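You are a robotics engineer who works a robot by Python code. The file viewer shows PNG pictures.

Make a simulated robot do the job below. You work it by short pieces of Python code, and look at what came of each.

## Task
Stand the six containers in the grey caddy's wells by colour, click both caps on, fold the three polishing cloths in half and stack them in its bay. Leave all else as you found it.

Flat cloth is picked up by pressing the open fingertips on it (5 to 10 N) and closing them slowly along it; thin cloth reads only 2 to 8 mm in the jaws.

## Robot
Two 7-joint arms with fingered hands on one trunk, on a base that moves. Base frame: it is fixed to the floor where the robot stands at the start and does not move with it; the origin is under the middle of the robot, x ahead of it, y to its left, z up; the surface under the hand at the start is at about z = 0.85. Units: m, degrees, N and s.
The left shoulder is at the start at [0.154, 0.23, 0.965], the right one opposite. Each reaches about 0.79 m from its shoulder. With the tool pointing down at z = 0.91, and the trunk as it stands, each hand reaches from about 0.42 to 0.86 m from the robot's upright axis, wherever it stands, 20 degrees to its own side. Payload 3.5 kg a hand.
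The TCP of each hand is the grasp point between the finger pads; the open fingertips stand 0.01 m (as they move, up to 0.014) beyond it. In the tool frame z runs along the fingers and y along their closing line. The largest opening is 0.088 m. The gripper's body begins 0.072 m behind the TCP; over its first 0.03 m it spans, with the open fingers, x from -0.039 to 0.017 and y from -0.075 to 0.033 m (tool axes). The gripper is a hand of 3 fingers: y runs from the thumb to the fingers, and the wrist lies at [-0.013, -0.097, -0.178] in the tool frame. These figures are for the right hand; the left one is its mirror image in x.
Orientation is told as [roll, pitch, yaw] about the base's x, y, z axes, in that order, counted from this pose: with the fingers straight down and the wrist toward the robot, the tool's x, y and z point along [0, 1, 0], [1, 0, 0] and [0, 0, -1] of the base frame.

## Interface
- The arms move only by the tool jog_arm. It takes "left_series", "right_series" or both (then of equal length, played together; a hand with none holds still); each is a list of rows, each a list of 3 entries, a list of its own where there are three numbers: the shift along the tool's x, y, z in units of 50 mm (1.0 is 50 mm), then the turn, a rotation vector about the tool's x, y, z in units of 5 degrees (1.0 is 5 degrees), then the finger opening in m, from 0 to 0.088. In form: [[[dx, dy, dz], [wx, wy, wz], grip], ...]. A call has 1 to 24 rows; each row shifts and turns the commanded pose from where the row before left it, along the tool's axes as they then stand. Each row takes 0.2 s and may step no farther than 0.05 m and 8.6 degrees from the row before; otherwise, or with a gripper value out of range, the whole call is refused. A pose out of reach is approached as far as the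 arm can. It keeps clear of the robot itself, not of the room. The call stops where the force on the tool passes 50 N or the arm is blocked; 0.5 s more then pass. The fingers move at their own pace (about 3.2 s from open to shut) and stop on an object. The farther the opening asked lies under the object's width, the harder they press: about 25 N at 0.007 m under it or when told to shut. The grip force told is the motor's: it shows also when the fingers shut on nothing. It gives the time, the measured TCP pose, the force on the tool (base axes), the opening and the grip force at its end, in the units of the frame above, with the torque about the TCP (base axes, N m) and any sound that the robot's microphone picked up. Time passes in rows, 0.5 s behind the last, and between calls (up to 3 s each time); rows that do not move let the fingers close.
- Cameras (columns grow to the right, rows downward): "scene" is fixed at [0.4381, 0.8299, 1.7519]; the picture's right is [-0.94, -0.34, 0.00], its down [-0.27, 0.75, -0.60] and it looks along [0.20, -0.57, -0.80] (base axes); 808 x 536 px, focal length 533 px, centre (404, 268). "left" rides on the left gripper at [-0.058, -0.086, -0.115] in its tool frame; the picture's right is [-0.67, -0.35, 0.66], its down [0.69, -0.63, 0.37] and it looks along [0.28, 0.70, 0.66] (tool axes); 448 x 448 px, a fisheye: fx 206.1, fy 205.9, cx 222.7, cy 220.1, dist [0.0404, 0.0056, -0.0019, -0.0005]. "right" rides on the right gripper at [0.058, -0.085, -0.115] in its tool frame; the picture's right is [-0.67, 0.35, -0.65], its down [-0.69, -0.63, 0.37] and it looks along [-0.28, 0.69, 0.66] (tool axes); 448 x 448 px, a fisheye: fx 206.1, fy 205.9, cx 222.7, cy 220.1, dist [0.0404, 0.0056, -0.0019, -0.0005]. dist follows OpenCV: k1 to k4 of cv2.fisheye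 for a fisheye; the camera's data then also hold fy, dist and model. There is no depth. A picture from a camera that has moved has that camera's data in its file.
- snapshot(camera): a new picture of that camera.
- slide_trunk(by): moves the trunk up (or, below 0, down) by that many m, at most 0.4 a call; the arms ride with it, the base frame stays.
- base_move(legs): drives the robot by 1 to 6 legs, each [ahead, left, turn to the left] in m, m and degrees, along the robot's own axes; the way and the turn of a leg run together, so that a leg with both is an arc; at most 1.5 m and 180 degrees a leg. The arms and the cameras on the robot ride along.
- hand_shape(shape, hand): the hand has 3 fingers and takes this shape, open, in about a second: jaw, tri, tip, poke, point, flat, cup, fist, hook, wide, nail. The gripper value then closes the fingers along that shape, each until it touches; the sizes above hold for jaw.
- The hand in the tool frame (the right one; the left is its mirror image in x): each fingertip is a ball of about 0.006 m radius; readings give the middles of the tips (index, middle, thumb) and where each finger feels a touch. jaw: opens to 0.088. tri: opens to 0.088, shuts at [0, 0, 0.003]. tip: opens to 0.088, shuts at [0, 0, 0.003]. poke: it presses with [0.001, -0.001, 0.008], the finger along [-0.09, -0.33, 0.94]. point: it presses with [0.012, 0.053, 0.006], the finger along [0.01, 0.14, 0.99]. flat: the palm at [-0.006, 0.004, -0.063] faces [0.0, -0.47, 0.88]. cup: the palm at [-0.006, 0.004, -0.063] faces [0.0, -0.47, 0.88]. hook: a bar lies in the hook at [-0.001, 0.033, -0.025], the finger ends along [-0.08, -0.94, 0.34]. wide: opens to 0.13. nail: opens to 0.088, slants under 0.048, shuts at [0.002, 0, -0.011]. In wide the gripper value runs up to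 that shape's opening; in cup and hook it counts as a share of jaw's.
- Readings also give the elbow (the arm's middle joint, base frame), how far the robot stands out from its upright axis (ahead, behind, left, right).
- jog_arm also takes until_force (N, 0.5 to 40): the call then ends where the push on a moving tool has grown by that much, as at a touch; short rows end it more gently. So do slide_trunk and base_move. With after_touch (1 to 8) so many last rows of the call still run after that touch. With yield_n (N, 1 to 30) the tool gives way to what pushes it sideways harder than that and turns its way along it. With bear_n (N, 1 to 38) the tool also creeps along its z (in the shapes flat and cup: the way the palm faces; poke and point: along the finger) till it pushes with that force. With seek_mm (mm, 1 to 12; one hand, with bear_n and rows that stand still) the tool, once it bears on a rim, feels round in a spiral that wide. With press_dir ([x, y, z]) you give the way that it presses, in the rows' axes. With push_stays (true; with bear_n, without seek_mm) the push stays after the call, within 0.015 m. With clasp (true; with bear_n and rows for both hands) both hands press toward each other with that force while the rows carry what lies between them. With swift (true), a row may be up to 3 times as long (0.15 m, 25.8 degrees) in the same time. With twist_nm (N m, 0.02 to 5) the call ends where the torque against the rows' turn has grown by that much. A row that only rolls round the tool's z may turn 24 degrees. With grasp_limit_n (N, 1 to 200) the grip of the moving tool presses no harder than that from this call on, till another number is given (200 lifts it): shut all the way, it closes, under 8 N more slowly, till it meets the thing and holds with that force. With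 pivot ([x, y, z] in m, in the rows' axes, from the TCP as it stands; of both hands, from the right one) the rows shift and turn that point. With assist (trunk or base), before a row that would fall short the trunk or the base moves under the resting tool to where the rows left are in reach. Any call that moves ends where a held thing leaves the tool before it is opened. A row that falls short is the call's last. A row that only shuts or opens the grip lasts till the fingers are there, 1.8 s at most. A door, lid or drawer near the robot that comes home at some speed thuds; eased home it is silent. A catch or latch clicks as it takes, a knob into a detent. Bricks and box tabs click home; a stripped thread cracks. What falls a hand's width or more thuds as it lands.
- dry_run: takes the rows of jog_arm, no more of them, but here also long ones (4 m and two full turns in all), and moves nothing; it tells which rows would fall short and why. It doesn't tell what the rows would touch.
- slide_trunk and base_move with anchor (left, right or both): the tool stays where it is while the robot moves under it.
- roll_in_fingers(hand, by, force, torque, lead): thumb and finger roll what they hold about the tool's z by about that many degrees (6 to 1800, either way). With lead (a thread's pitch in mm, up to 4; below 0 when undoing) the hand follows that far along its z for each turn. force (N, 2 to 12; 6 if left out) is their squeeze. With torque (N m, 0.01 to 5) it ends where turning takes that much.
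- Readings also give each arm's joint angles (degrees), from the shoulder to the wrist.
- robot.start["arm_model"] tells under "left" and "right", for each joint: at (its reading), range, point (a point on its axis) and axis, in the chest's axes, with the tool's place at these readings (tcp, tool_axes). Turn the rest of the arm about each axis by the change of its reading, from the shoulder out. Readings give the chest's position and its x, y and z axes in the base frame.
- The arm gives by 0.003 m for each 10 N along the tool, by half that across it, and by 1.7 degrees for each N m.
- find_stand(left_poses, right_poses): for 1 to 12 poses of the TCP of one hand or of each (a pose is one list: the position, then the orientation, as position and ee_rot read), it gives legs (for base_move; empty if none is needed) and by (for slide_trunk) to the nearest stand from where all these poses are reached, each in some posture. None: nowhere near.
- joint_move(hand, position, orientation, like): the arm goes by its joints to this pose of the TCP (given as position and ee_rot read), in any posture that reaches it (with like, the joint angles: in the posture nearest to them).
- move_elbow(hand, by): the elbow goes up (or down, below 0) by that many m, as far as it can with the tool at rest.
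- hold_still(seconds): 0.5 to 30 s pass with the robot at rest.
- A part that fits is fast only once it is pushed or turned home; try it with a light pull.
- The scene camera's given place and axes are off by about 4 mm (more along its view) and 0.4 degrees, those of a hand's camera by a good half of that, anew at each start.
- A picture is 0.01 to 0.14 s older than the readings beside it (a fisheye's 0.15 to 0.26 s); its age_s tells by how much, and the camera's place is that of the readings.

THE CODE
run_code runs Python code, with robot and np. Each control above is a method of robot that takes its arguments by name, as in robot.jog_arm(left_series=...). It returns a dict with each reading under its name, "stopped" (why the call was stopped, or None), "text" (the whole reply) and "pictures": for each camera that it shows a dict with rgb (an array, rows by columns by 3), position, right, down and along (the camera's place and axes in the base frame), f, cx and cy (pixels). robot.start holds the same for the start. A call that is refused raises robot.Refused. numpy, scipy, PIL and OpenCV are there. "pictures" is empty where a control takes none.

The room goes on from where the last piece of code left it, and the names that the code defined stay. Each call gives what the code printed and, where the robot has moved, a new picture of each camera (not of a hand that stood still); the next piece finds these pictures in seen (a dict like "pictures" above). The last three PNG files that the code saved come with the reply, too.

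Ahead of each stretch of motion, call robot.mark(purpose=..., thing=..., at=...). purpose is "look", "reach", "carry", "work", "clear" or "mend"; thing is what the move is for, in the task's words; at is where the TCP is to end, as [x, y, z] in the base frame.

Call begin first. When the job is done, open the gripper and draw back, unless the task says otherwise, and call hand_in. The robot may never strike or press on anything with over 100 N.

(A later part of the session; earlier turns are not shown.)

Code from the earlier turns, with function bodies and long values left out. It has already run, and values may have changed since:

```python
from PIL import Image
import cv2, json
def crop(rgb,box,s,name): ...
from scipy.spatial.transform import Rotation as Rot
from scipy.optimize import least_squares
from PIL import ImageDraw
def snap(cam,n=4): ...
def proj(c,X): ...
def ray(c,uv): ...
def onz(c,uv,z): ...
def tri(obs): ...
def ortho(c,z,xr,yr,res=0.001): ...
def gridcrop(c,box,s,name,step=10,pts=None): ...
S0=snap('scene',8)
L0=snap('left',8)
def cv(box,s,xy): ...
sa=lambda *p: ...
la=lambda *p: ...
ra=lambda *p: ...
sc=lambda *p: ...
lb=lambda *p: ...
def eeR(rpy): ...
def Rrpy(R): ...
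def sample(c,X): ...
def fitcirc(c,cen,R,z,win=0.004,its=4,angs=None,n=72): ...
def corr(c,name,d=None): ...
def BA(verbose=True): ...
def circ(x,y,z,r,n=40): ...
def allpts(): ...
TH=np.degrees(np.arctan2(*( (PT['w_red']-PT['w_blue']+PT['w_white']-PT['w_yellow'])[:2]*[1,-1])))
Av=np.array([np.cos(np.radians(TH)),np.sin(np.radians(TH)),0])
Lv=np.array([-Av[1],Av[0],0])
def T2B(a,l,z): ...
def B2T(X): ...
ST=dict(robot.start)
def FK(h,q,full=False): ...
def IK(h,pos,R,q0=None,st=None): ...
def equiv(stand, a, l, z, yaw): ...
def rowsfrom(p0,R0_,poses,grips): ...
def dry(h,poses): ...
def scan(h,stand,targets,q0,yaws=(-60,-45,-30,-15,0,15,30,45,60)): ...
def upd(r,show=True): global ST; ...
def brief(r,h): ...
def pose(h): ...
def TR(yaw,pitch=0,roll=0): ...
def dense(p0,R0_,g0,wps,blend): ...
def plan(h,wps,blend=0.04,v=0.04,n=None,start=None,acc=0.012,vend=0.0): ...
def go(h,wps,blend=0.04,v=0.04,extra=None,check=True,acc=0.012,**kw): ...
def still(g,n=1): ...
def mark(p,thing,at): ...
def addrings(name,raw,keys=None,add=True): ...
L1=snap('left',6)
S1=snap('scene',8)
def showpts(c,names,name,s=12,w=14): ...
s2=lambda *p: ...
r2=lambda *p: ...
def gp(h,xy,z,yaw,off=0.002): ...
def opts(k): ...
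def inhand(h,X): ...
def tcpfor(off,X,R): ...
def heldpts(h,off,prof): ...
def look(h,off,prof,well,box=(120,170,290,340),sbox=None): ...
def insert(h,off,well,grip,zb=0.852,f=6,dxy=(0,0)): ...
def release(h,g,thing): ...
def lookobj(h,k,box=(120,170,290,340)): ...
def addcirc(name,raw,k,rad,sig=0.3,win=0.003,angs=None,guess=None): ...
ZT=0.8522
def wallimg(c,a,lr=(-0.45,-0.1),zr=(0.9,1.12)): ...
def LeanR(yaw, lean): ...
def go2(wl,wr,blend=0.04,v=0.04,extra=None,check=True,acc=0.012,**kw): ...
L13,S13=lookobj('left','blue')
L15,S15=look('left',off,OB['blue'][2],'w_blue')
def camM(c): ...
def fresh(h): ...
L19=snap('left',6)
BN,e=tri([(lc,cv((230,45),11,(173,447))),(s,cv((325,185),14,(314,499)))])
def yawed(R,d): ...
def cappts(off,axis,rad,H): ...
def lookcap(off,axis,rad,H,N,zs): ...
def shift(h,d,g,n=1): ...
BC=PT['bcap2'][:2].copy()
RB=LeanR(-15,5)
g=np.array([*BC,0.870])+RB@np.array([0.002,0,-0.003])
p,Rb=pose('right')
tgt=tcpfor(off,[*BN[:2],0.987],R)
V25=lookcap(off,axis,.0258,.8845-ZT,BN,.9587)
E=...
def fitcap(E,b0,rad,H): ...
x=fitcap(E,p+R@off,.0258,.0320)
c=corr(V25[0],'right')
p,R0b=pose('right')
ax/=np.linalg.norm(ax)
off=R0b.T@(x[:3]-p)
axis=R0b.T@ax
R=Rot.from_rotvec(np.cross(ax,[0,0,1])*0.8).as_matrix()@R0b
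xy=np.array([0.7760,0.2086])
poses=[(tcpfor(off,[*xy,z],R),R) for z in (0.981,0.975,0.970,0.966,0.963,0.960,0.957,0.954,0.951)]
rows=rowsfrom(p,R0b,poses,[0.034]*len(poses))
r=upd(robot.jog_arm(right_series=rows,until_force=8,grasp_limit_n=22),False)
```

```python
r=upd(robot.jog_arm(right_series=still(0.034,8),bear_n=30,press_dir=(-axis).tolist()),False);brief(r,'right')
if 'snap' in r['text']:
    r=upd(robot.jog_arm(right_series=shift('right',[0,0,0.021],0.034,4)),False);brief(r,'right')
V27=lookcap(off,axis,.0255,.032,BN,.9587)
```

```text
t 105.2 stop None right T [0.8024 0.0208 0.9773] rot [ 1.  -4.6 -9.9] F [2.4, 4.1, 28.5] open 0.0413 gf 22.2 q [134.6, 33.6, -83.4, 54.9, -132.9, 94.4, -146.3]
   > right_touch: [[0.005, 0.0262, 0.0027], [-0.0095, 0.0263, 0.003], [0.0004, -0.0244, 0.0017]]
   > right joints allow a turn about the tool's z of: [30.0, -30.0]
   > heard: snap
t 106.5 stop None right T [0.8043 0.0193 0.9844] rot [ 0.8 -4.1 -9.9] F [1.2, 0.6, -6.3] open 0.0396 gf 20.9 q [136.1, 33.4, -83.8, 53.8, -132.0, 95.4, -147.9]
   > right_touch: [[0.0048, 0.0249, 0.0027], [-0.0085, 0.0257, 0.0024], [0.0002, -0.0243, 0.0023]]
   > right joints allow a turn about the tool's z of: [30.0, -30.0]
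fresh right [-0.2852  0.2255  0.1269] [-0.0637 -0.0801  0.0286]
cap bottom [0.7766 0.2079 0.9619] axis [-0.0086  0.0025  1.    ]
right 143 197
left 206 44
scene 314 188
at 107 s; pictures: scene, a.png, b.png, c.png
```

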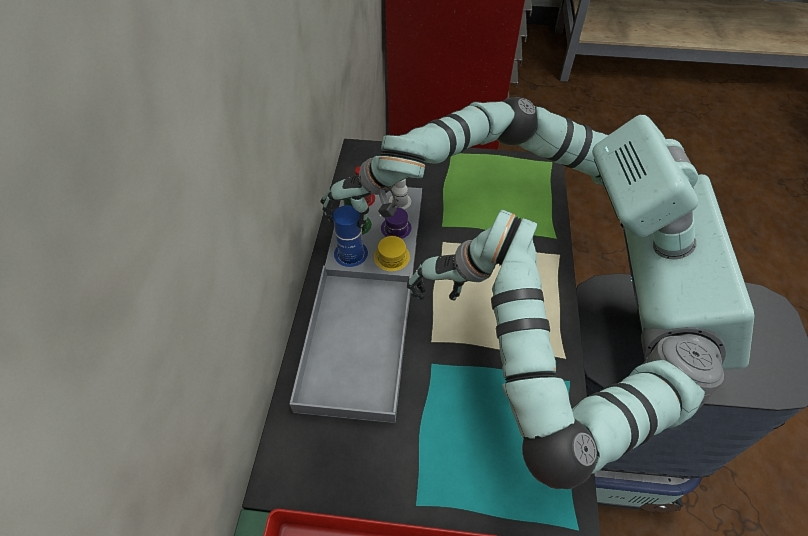

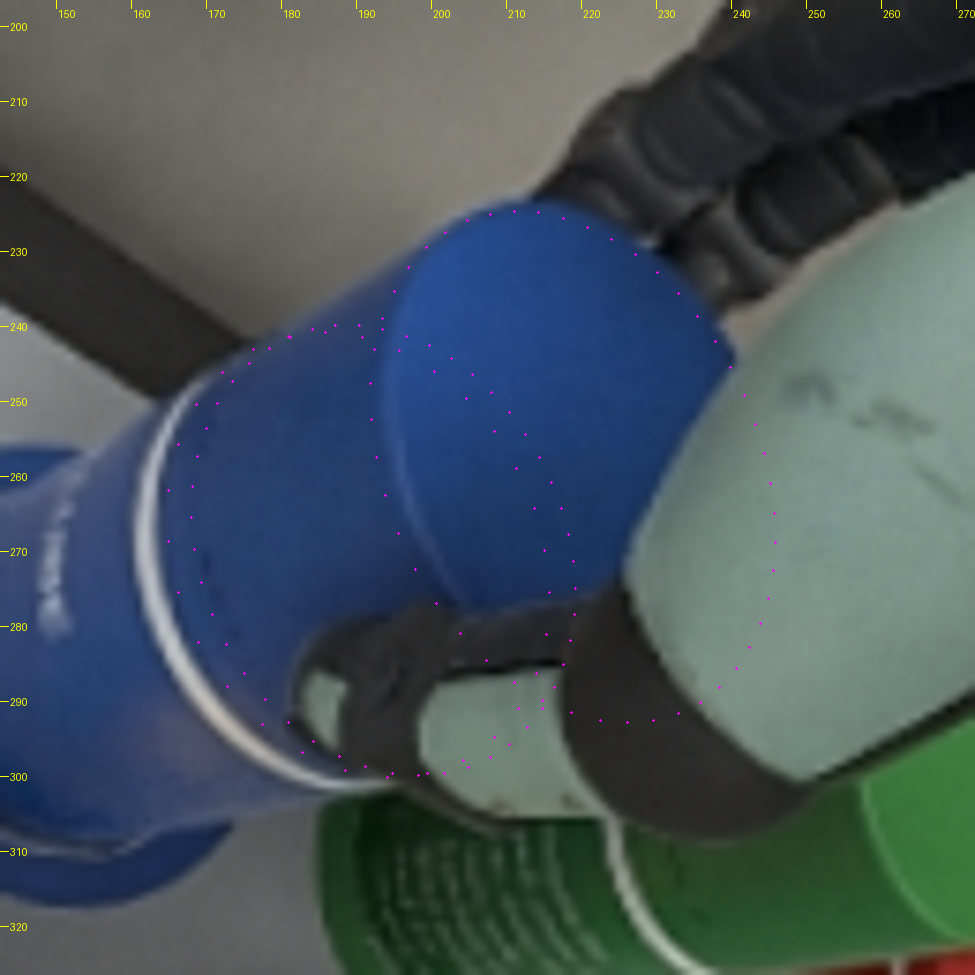

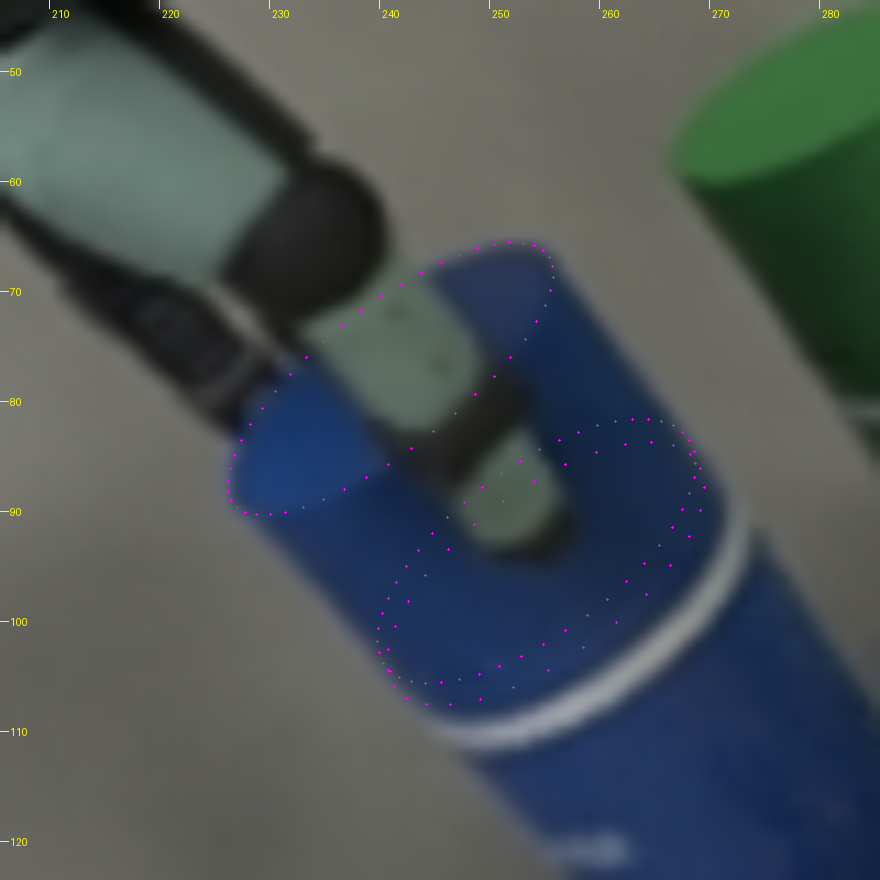

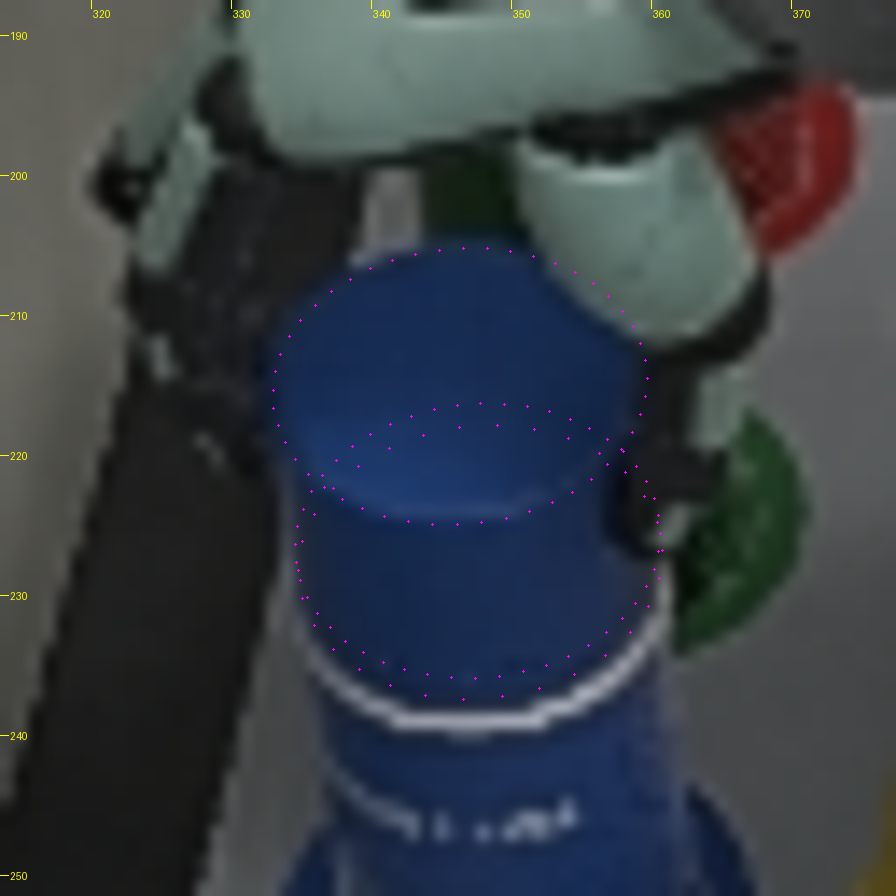

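```python
p,R=pose('right');mark('clear','blue cap',p+[0,0,0.04])
r=upd(robot.jog_arm(right_series=shift('right',[0,0,-0.0055],0.034,2)+still(0.064)),False);brief(r,'right')
def orthoT(c,z,ar=(0.30,0.92),lr=(-0.40,0.54),res=0.001):
    Lg,Ag=np.meshgrid(np.arange(lr[1],lr[0],-res),np.arange(ar[1],ar[0],-res))
    X=Ag.reshape(-1,1)*Av+Lg.reshape(-1,1)*Lv+np.array([0,0,z])
    uv=proj(c,X).astype(np.float32)
    return cv2.remap(c['rgb'],uv[:,0].reshape(Ag.shape),uv[:,1].reshape(Ag.shape),cv2.INTER_CUBIC)
def saveortho(c,z,name,ar=(0.30,0.92),lr=(-0.40,0.54),res=0.001,step=0.05):
    im=Image.fromarray(orthoT(c,z,ar,lr,res));d=ImageDraw.Draw(im)
    for l in np.arange(np.ceil(lr[0]/step)*step,lr[1],step):
        x=(lr[1]-l)/res;d.line([x,0,x,8],fill='yellow');d.text((x+2,8),f'{l:.2f}',fill='yellow')
    for a in np.arange(np.ceil(ar[0]/step)*step,ar[1],step):
        y=(ar[1]-a)/res;d.line([0,y,8,y],fill='yellow');d.text((10,y-5),f'{a:.2f}',fill='yellow')
    im.save(name)
saveortho(corr(S1,'scene'),0.854,'a.png',res=0.0008)
saveortho(corr(S15,'scene'),0.892,'b.png',ar=(0.62,0.92),lr=(-0.05,0.42),res=0.0005,step=.02)
def outline(c,seed,z=0.854):
    o=orthoT(c,z).astype(float);i,j=int((0.92-seed[0])*1000),int((0.54-seed[1])*1000)
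    lum=o.max(2);m=(lum>0.5*(lum[i,j]+52)*0.85).astype(np.uint8);n,lab=cv2.connectedComponents(m);m=lab==lab[i,j]
    return m
CL={}
for k,S_,seed in(('beige',S13,(.5,.07)),('green',S13,(.5,-.22)),('teal',S15,(.5,.37))):
    m=outline(corr(S_,'scene'),seed);CL[k]=m;ii,jj=np.nonzero(m);A_=0.92-ii/1000;L_=0.54-jj/1000
    print(k,'area',m.sum()/1e6,'centroid',A_.mean(),L_.mean())
    for s1,s2 in((1,1),(1,-1),(-1,-1),(-1,1)):
        i=np.argmax(s1*A_+s2*L_);print('   corner',round(A_[i],3),round(L_[i],3))
    for dl in(-.11,-.095,-.05,0,.05,.095,.11):
        l=L_.mean()+dl;s_=abs(L_-l)<.0011;print('   l',round(l,3),A_[s_].min().round(3),A_[s_].max().round(3),'mid',A_[s_].mean().round(4))
    s_=abs(A_-A_.mean())<.001;print('   mid row',L_[s_].min(),L_[s_].max())
gridcrop(L19,(260,130,448,420),4,'c.png')
```

```text
t 108.7 stop None right T [0.8039 0.0191 0.979 ] rot [ 0.8 -4.1 -9.9] F [1.2, -0.1, 0.0] open 0.0653 gf 0.0 q [135.5, 33.7, -83.8, 54.8, -132.2, 95.0, -147.0]
   > right joints allow a turn about the tool's z of: [30.0, -30.0]
beige area 0.062256 centroid 0.49685056861989213 0.0716455602672835
   corner 0.623 0.195
   corner 0.616 -0.053
   corner 0.365 -0.044
   corner 0.371 0.205
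   l -0.038 0.365 0.616 mid 0.4905
   l -0.023 0.368 0.616 mid 0.492
   l 0.022 0.373 0.621 mid 0.497
   l 0.072 0.374 0.627 mid 0.5005
   l 0.122 0.376 0.624 mid 0.5
   l 0.167 0.376 0.622 mid 0.499
   l 0.182 0.374 0.622 mid 0.4927
   mid row -0.05599999999999994 0.198
green area 0.062833 centroid 0.49476254515939083 -0.22168844397052498
   corner 0.62 -0.099
   corner 0.612 -0.348
   corner 0.363 -0.339
   corner 0.369 -0.089
   l -0.332 0.363 0.612 mid 0.4875
   l -0.317 0.364 0.613 mid 0.4885
   l -0.272 0.37 0.618 mid 0.494
   l -0.222 0.37 0.624 mid 0.497
   l -0.172 0.373 0.622 mid 0.4975
   l -0.127 0.373 0.62 mid 0.4967
   l -0.112 0.371 0.62 mid 0.4955
   mid row -0.352 -0.09499999999999997
teal area 0.062313 centroid 0.5003466050422865 0.3672858793510183
   corner 0.625 0.489
   corner 0.618 0.241
   corner 0.368 0.25
   corner 0.374 0.499
   l 0.257 0.369 0.619 mid 0.494
   l 0.272 0.371 0.619 mid 0.495
   l 0.317 0.376 0.624 mid 0.4998
   l 0.367 0.377 0.63 mid 0.5035
   l 0.417 0.379 0.627 mid 0.503
   l 0.462 0.378 0.625 mid 0.5015
   l 0.477 0.376 0.625 mid 0.5007
   mid row 0.23900000000000005 0.49200000000000005
at 109 s; pictures: scene, right, a.png, b.png, c.png
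```

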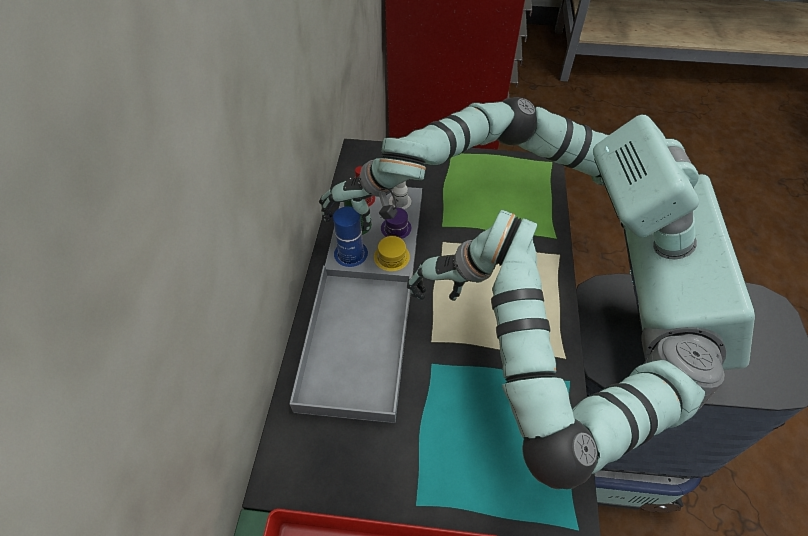

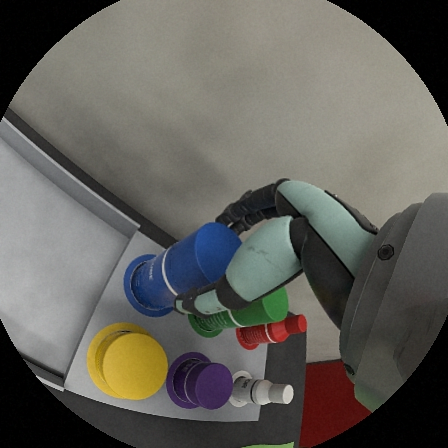

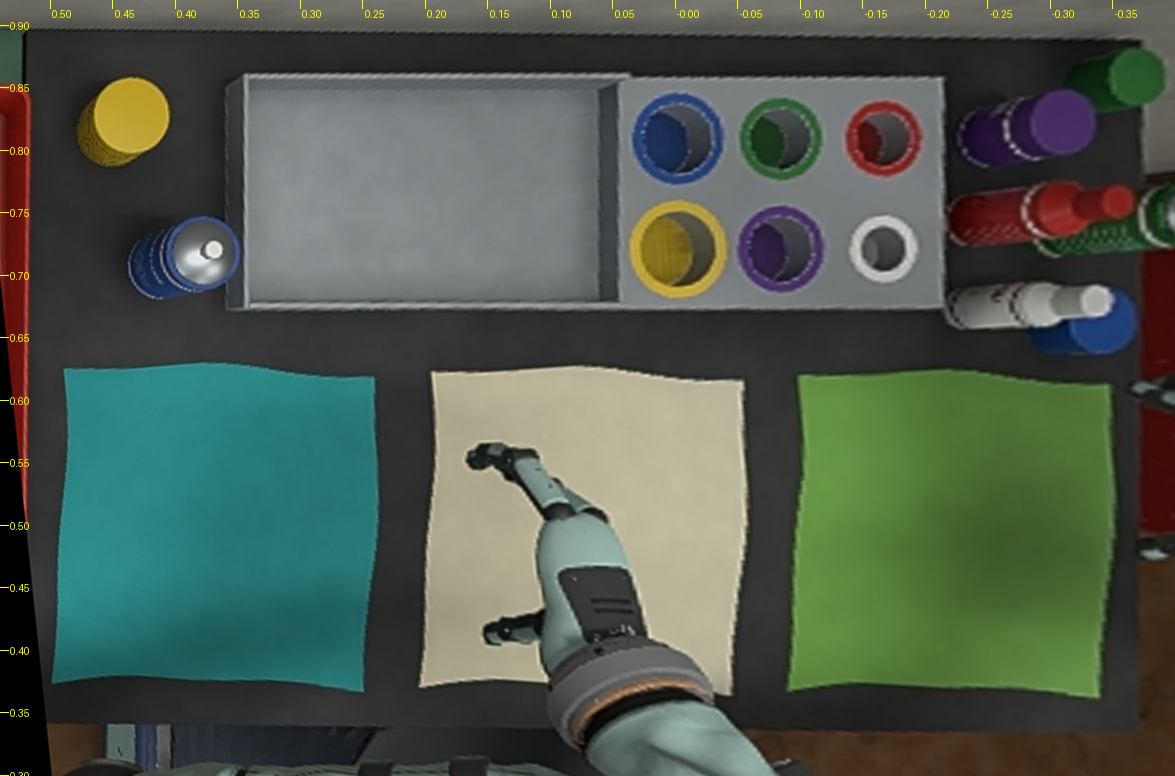

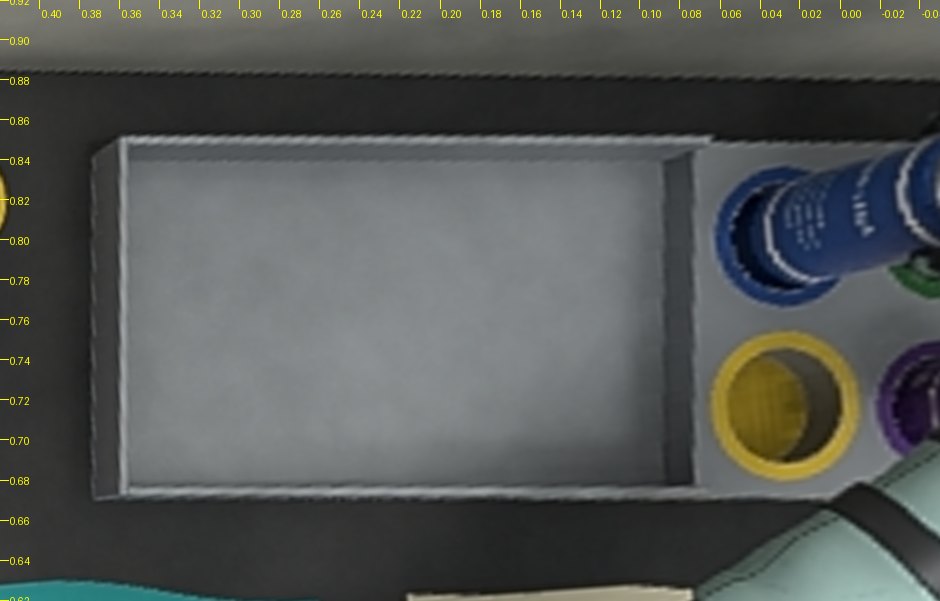

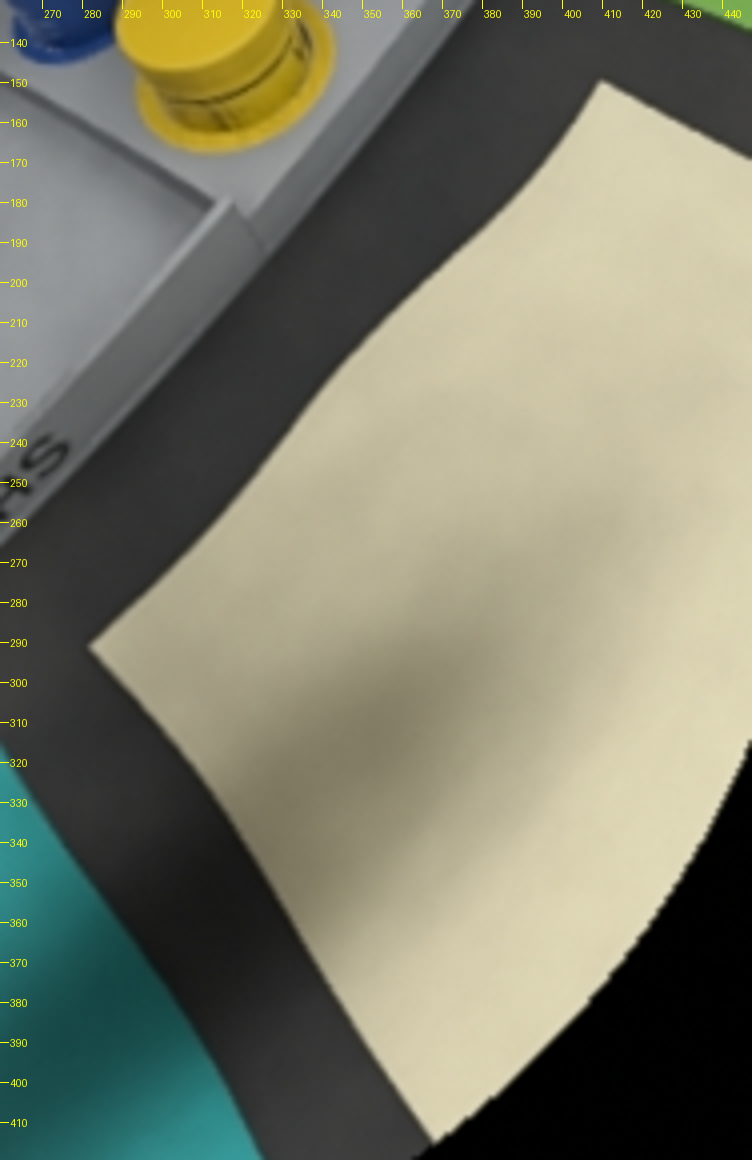

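```python
def dry2(pl,pr):
    rl=rowsfrom(*pose('left'),pl,[0.03]*len(pl));rr=rowsfrom(*pose('right'),pr,[0.03]*len(pr))
    return robot.dry_run(left_series=rl,right_series=rr)['text']
seq=[(.58,.073,1.02,0,0),(.4955,.073,.9,-2,0),(.4955,.073,.862,-2,0),(.4955,.073,1.02,-2,0),(.62,.2,1.03,0,10),(.80,.209,1.02,0,20),(.82,.209,.975,0,20),(.76,.209,.92,0,20),(.715,.209,.88,0,20)]
pl=[(T2B(a,l+.0975,z),LeanR(y,ln)) for a,l,z,y,ln in seq];pr=[(T2B(a,l-.0975,z),LeanR(y,ln)) for a,l,z,y,ln in seq]
print(dry2(pl,pr))
for h,ps in(('left',pl),('right',pr)):
    q=ST[h+'_joint angles']
    for X,R in ps:
        q,e=IK(h,X,R,q);print(h,B2T(X),q.round(),round(e,1))
```

```text
left hand would fall short: row 2, 3 (row 2: joint 4 at its end (1 is at the shoulder); short by 0.006 m and 0.0 degrees; another posture of the arm reaches the last pose; with assist the robot looks for a place from which the rows are in reach)
right hand would fall short: row 4, 5, 6 (row 4: the arm would meet the robot's body; short by 0.091 m and 0.0 degrees; another posture of the arm reaches the last pose; with assist the robot looks for a place from which the rows are in reach)
left fingertips at the last pose, as now bent (base frame): [[0.647, 0.468, 0.886], [0.643, 0.483, 0.884], [0.598, 0.461, 0.867]]
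right fingertips at the last pose, as now bent (base frame): [[0.702, 0.294, 0.89], [0.705, 0.28, 0.89], [0.633, 0.272, 0.864]]
left [0.58   0.1705 1.02  ] [ 133.   71.  -63.  115.  132. -122.  117.] 0.0
left [0.4955 0.1705 0.9   ] [  99.   59.  -34.  142.  152. -162.  165.] 6.9
left [0.4955 0.1705 0.862 ] [  93.   56.  -37.  142.  146. -162.  163.] 17.1
left [0.4955 0.1705 1.02  ] [ 122.   65.  -38.  128.  162. -156.  154.] 0.0
left [0.62   0.2975 1.03  ] [  91.   65.   -7.  115.  135. -162.  118.] 0.0
left [0.8    0.3065 1.02  ] [  95.   54.  -16.   84.   76. -108.   61.] 0.0
left [0.82   0.3065 0.975 ] [  90.   52.  -17.   83.   70. -100.   58.] 0.0
left [0.76   0.3065 0.92  ] [  75.   58.  -14.  104.   72. -103.   68.] 0.0
left [0.715  0.3065 0.88  ] [  64.   61.  -11.  116.   71. -103.   75.] 0.0
right [ 0.58   -0.0245  1.02  ] [ 145.   62.  -77.  111. -125.  112. -136.] 0.0
right [ 0.4955 -0.0245  0.9   ] [ 135.   61.  -75.  139. -133.  114. -108.] 0.0
right [ 0.4955 -0.0245  0.862 ] [ 131.   59.  -79.  142. -140.  113. -103.] 0.0
right [ 0.4955 -0.0245  1.02  ] [ 148.   64.  -70.  124. -122.  122. -127.] 0.0
right [0.62   0.1025 1.03  ] [ 148.   39.  -80.   93. -136.  110. -130.] 0.0
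right [0.8    0.1115 1.02  ] [ 138.   25.  -82.   54. -142.   85. -140.] 0.0
right [0.82   0.1115 0.975 ] [ 133.   23.  -82.   53. -144.   81. -137.] 0.0
right [0.76   0.1115 0.92  ] [ 131.   31.  -86.   78. -152.   89. -122.] 0.0
right [0.715  0.1115 0.88  ] [ 130.   32.  -89.   92. -158.   94. -113.] 0.0
at 109 s; pictures: scene
```

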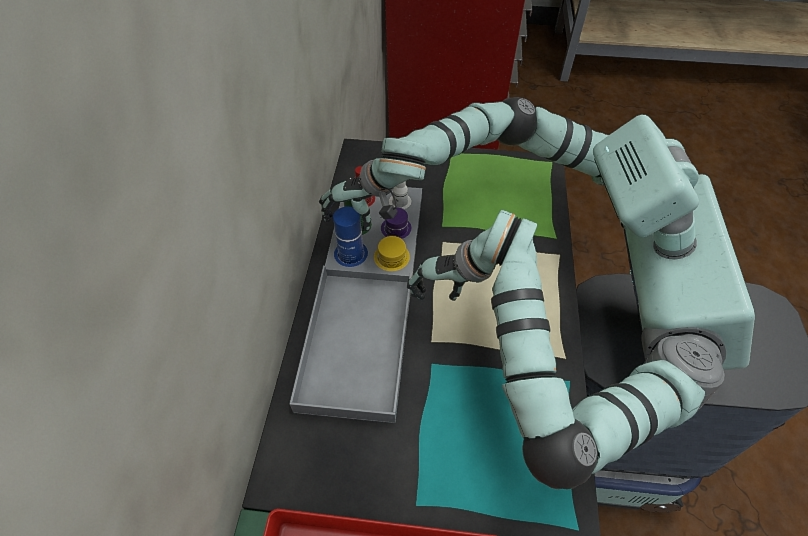

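```python
def standT(): 
    x,y,hd=ST['robot x, y, heading'];return B2T([x,y,0])[:2]
def testseq(stand,seq,half=.0975,pre=True):
    d=standT()-np.array(stand)
    pl=[(T2B(a+d[0],l+half+d[1],z),LeanR(y,ln)) for a,l,z,y,ln in seq];pr=[(T2B(a+d[0],l-half+d[1],z),LeanR(y,ln)) for a,l,z,y,ln in seq]
    if pre:
        pl=[pose('left')]+pl;pr=[(pose('right')[0]+[0,0,.04],pose('right')[1])]+pr
    t=dry2(pl,pr);print(stand,[ln[:260] for ln in t.split('\n') if 'fingertips' not in ln])
seq=[(.54,.073,1.0,0,0),(.4955,.073,.92,-2,0),(.4955,.073,.862,-2,0),(.4955,.073,.94,-2,0),(.52,.09,1.02,-2,0),(.58,.17,1.03,0,5),(.66,.209,1.03,0,10),(.74,.209,1.03,0,15),(.80,.209,1.02,0,20),(.82,.209,.975,0,20),(.76,.209,.92,0,20),(.715,.209,.88,0,20)]
for stand in[(0.02,0.07),(0.02,0.12),(0.0,0.07),(0.0,0.12),(0.0,0.16),(-0.02,0.12),(-0.02,0.16)]: testseq(stand,seq)
```

```text
(0.02, 0.07) ['every row is in reach']
(0.02, 0.12) ['every row is in reach']
(0.0, 0.07) ["right hand would fall short: row 11 (row 11: the arm would meet the robot's body; short by 0.049 m and 0.0 degrees; another posture of the arm reaches the last pose; with assist the robot looks for a place from which the rows are in reach)"]
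(0.0, 0.12) ['every row is in reach']
(0.0, 0.16) ['every row is in reach']
(-0.02, 0.12) ['every row is in reach']
(-0.02, 0.16) ['every row is in reach']
at 109 s; pictures: scene
```

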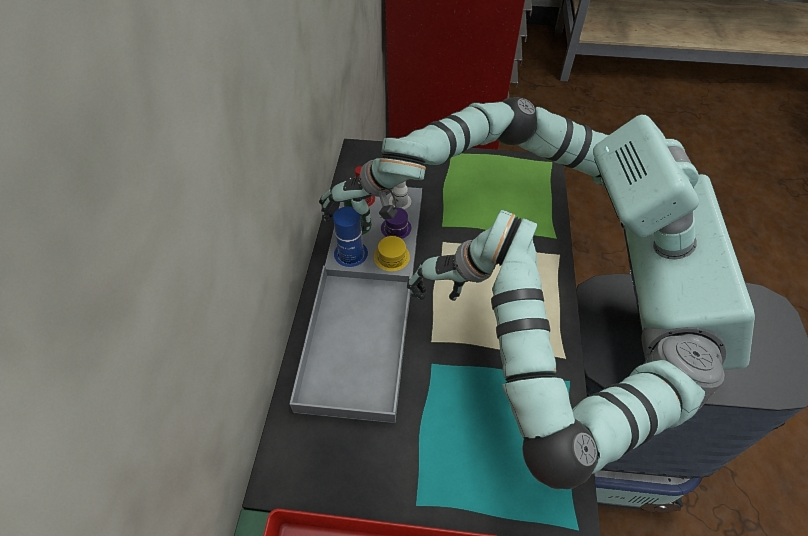

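```python
X,e=tri([(corr(S0,'scene'),(271,512)),(corr(L0,'left'),(133,310))]);print('bin corner',B2T(X),e)
saveortho(corr(L1,'left'),0.85,'a.png',ar=(0.1,0.95),lr=(0.2,1.2),res=0.001)
p,R=pose('right')
mark('clear','blue cap',T2B(.60,-.10,1.01))
r=go('right',[(p+[0,0,0.045],R,0.064),(T2B(.60,-.10,1.015),TR(-2),0.04)],blend=0.02,v=0.04)
def drive(a,l,hd=0):
    x,y,h=ST['robot x, y, heading'];d=T2B(a,l,0)[:2]-[x,y];c,s=np.cos(np.radians(h)),np.sin(np.radians(h))
    turn=TH+hd-h
    r=upd(robot.base_move(legs=[[float(c*d[0]+s*d[1]),float(-s*d[0]+c*d[1]),float(turn) if abs(turn)>1 else 0.0]]),False)
    print('stand',standT(),ST['robot x, y, heading'][2]-TH,r['stopped']);brief(r,'left');brief(r,'right');return r
mark('reach','cream cloth',T2B(.543,-.017,1.015))
r=drive(0.005,0.13)
```

```text
bin corner [0.8301 0.5368 0.9246] [array([0.6, 0.6]), array([-0.1, -0.4])]
t 111.7 stop None right T [ 0.6008 -0.0989  1.0153] rot [ 0.3  0.1 -2.1] F [1.3, -0.9, -0.8] open 0.0399 gf 0.0 q [142.5, 74.5, -77.8, 113.5, -123.7, 109.6, -142.8]
   > right joints allow a turn about the tool's z of: [130.0, -30.0]
   rows 10 err [0.0005 0.0013 0.0003]
stand [0.0053 0.1313] -0.040435489420051596 None
t 113.3 stop None left T [0.5614 0.2567 0.9852] rot [-0.5  0.1 -5. ] F [0.6, 0.0, -0.7] open 0.0396 gf 0.1 q [121.9, 69.4, -57.3, 113.4, 121.5, -116.1, 105.7]
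t 113.3 stop None right T [ 0.5423 -0.0144  1.0157] rot [ 0.2  0.  -2.1] F [1.6, -1.6, -1.5] open 0.0399 gf 0.2 q [142.5, 74.7, -77.7, 113.8, -123.7, 109.6, -142.7]
at 113 s; pictures: scene, right, left, a.png
```

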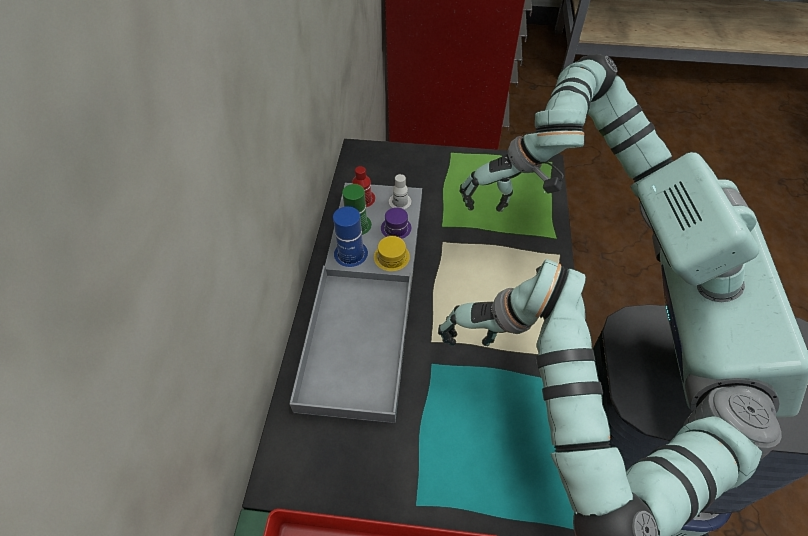

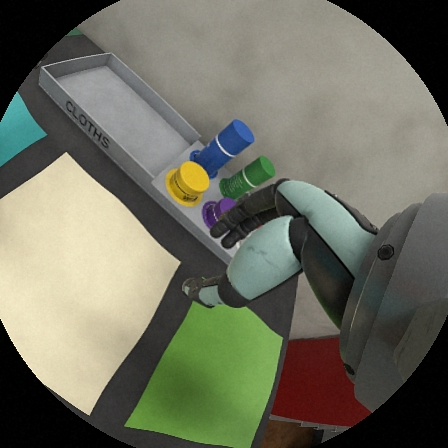

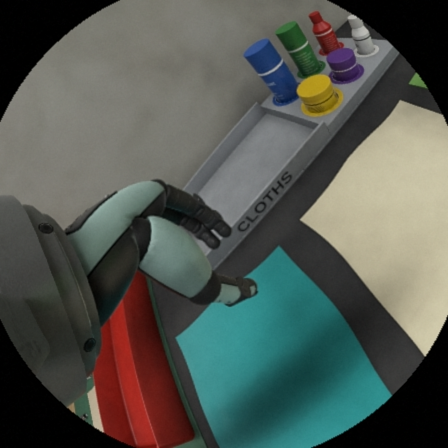

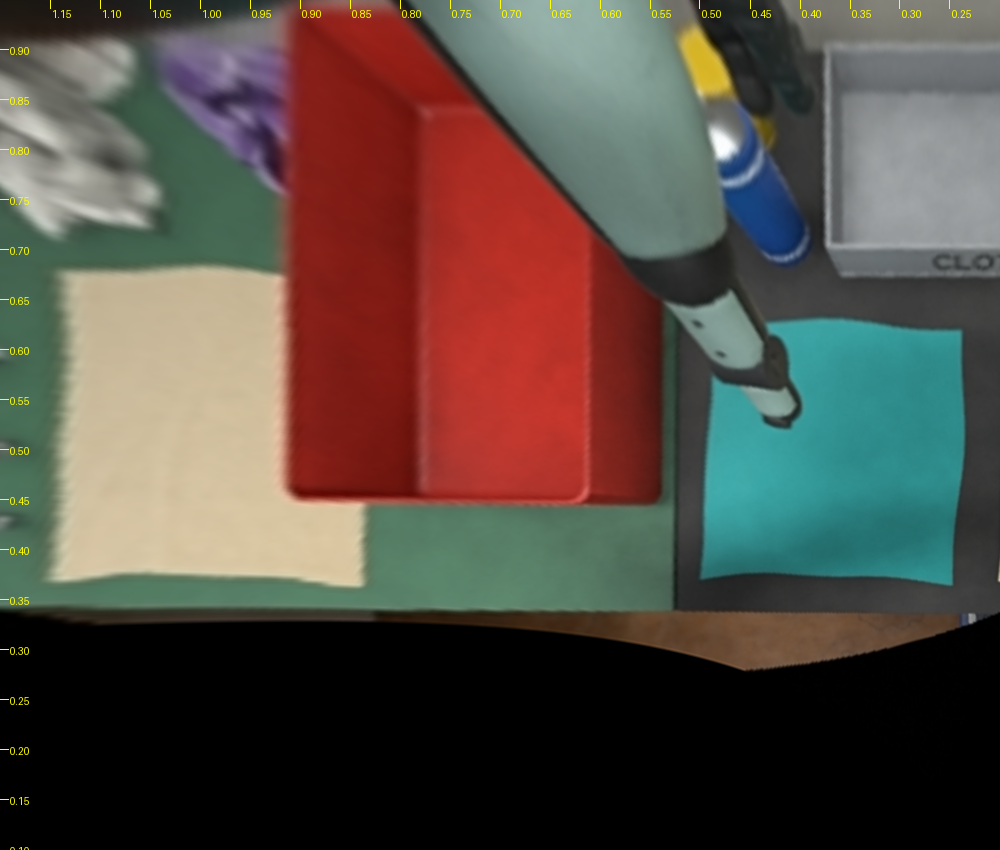

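```python
PLc=(0.4985,0.170);PRc=(0.492,-0.025);W0=0.044
mark('reach','cream cloth',T2B(*PLc,0.864))
r=go2([(T2B(*PLc,0.915),TR(-2),W0),(T2B(*PLc,0.872),TR(-2),W0)],[(T2B(*PRc,0.915),TR(-2),W0),(T2B(*PRc,0.872),TR(-2),W0)],blend=0.03,v=0.035)
def see3(n=4,sbox=(270,130,600,536)):
    o={k:snap(k,n) for k in('left','right','scene')}
    Image.fromarray(np.hstack([o['left']['rgb'],o['right']['rgb']])).resize((1792,896),Image.BICUBIC).save('a.png')
    gridcrop(o['scene'],sbox,3,'b.png',step=20);return o
V28=see3()
```

```text
t 115.8 stop None left T [0.4999 0.1679 0.8711] rot [ 0.2  0.  -2.1] F [2.0, -1.7, -1.3] open 0.0429 gf 0.0 q [122.6, 54.7, -71.5, 128.5, 110.8, -116.0, 137.3]
   > left joints allow a turn about the tool's z of: [140.0, -70.0]
   > right joints allow a turn about the tool's z of: [330.0, -50.0]
t 115.8 stop None right T [ 0.4926 -0.0269  0.8713] rot [ 0.3  0.1 -2.2] F [1.1, 0.0, -0.2] open 0.0432 gf 0.1 q [126.6, 80.4, -79.7, 140.0, -135.5, 100.5, -118.7]
   > left joints allow a turn about the tool's z of: [140.0, -70.0]
   > right joints allow a turn about the tool's z of: [330.0, -50.0]
   rows 8 err [ 0.0018 -0.0017 -0.0009] [ 0.001  -0.0017 -0.0007]
at 116 s; pictures: scene, right, left, a.png, b.png
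```

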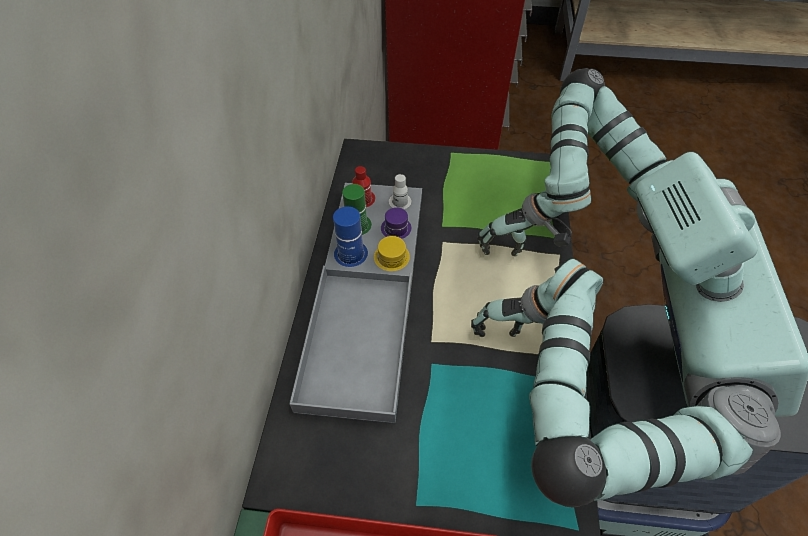

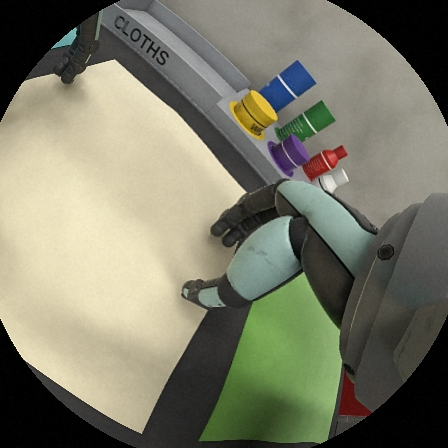

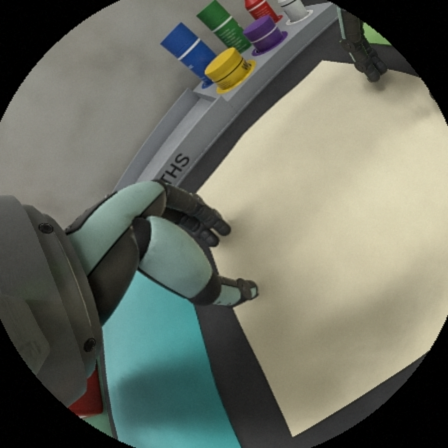

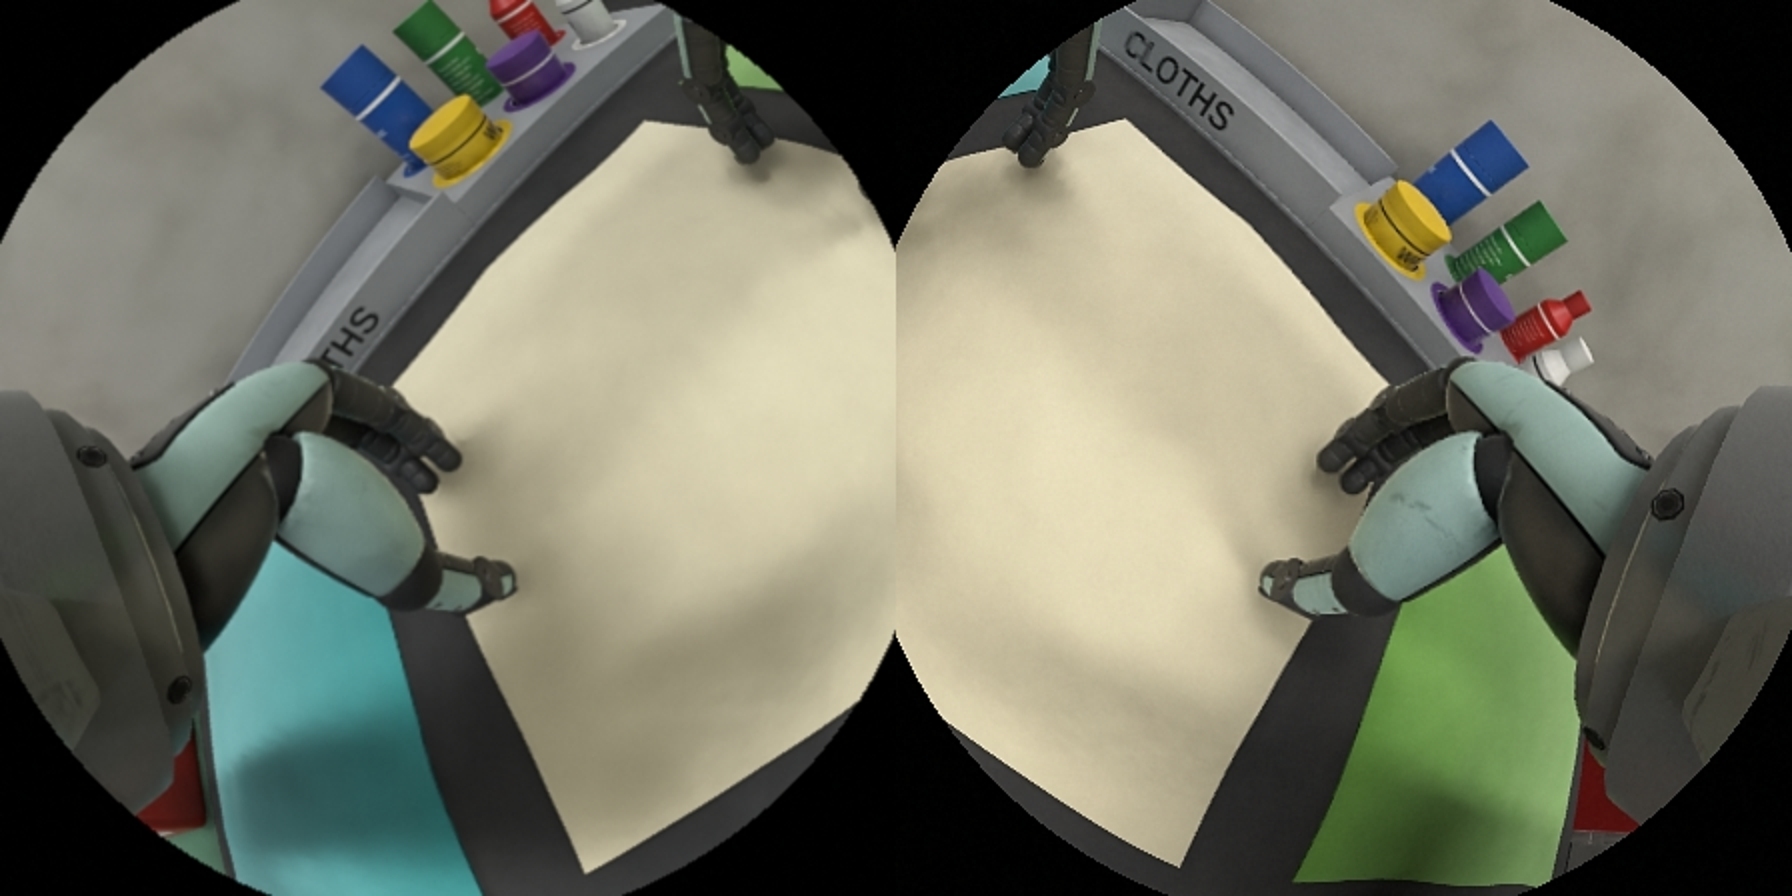

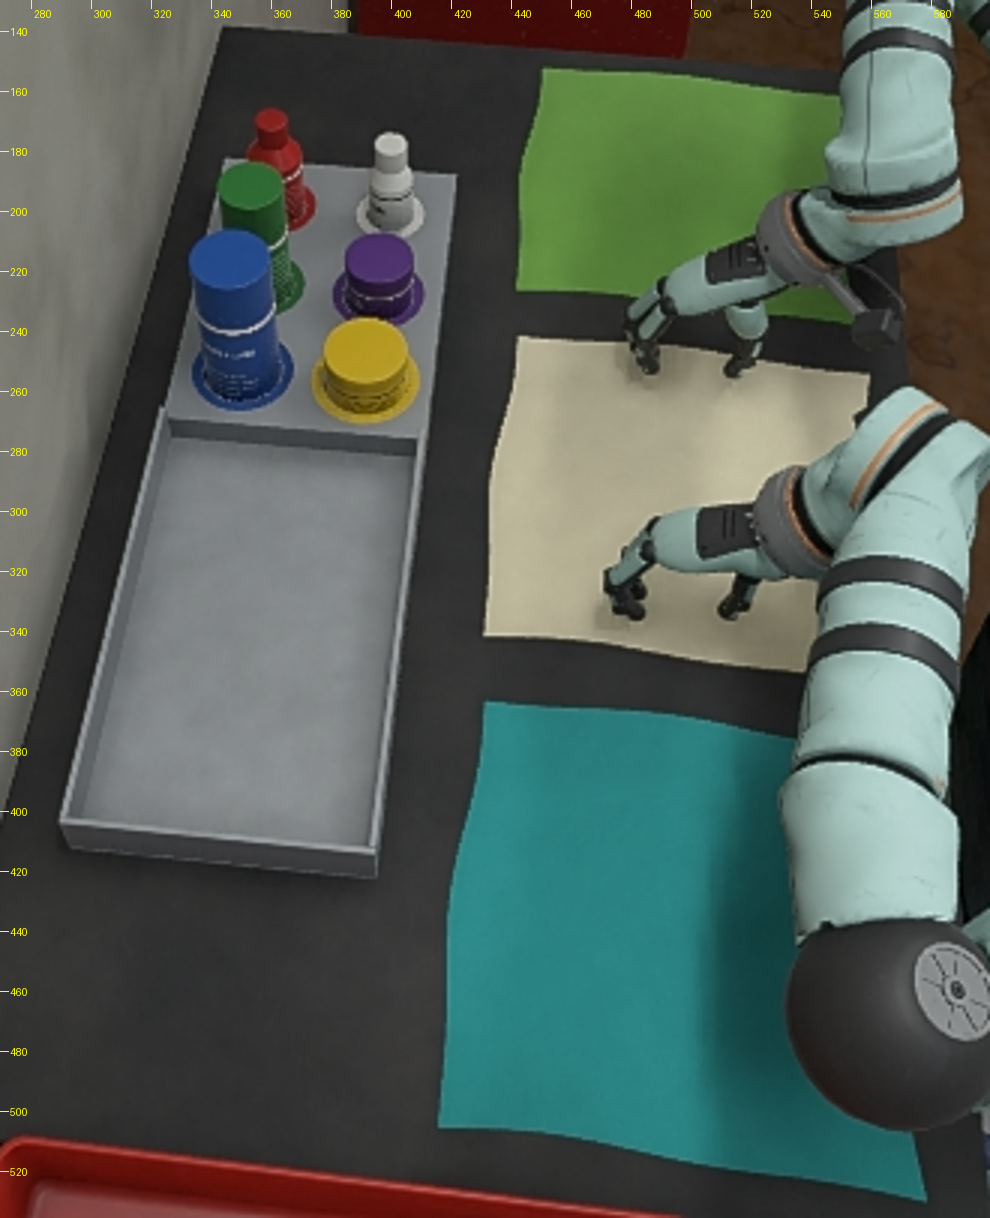

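```python
def pinch(dl=(0,0,0),dr=(0,0,0),W=W0,f=7):
    gs=[0.038,0.032,0.026,0.020,0.014,0.0,0.0]
    rows={h:shift(h,d,W,1)+still(W,5)+[[[0,0,0],[0,0,0],g] for g in gs] for h,d in(('left',dl),('right',dr))}
    r=upd(robot.jog_arm(left_series=rows['left'],right_series=rows['right'],bear_n=f,grasp_limit_n=25),False);brief(r,'left');brief(r,'right');print(r['left_fingertips'],r['right_fingertips']);return r
mark('work','cream cloth',T2B(*PLc,0.863))
r=pinch(T2B(-.0015,.001,-0.004),T2B(-.001,.001,-0.004))
V29=see3()
```

```text
t 118.2 stop stopped in row 8 (left hand): the held thing left the tool; the commanded pose is now the measured one left T [0.5    0.1689 0.8604] rot [ 0.3 -0.5 -2.1] F [-0.5, 0.0, 1.7] open 0.03 gf 0.3 q [121.4, 54.5, -72.5, 129.5, 108.4, -115.6, 138.0]
   > left joints allow a turn about the tool's z of: [140.0, -70.0]
   > right joints allow a turn about the tool's z of: [330.0, -50.0]
   > stopped in row 8 (left hand): the held thing left the tool; the commanded pose is now the measured one
t 118.2 stop stopped in row 8 (left hand): the held thing left the tool; the commanded pose is now the measured one right T [ 0.493  -0.0261  0.8596] rot [ 0.3 -0.4 -2.1] F [3.2, -0.6, 3.1] open 0.0175 gf 8.5 q [125.0, 79.8, -80.6, 140.9, -138.2, 100.0, -116.8]
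   > left joints allow a turn about the tool's z of: [140.0, -70.0]
   > right joints allow a turn about the tool's z of: [330.0, -50.0]
   > stopped in row 8 (left hand): the held thing left the tool; the commanded pose is now the measured one
[[-0.0047, 0.0215, 0.0028], [0.0096, 0.0208, 0.0025], [-0.0002, -0.0207, 0.0015]] [[0.0055, 0.0097, 0.0023], [-0.009, 0.0161, 0.0033], [0.0015, -0.0059, -0.0004]]
at 119 s; pictures: scene, right, left, a.png, b.png
```

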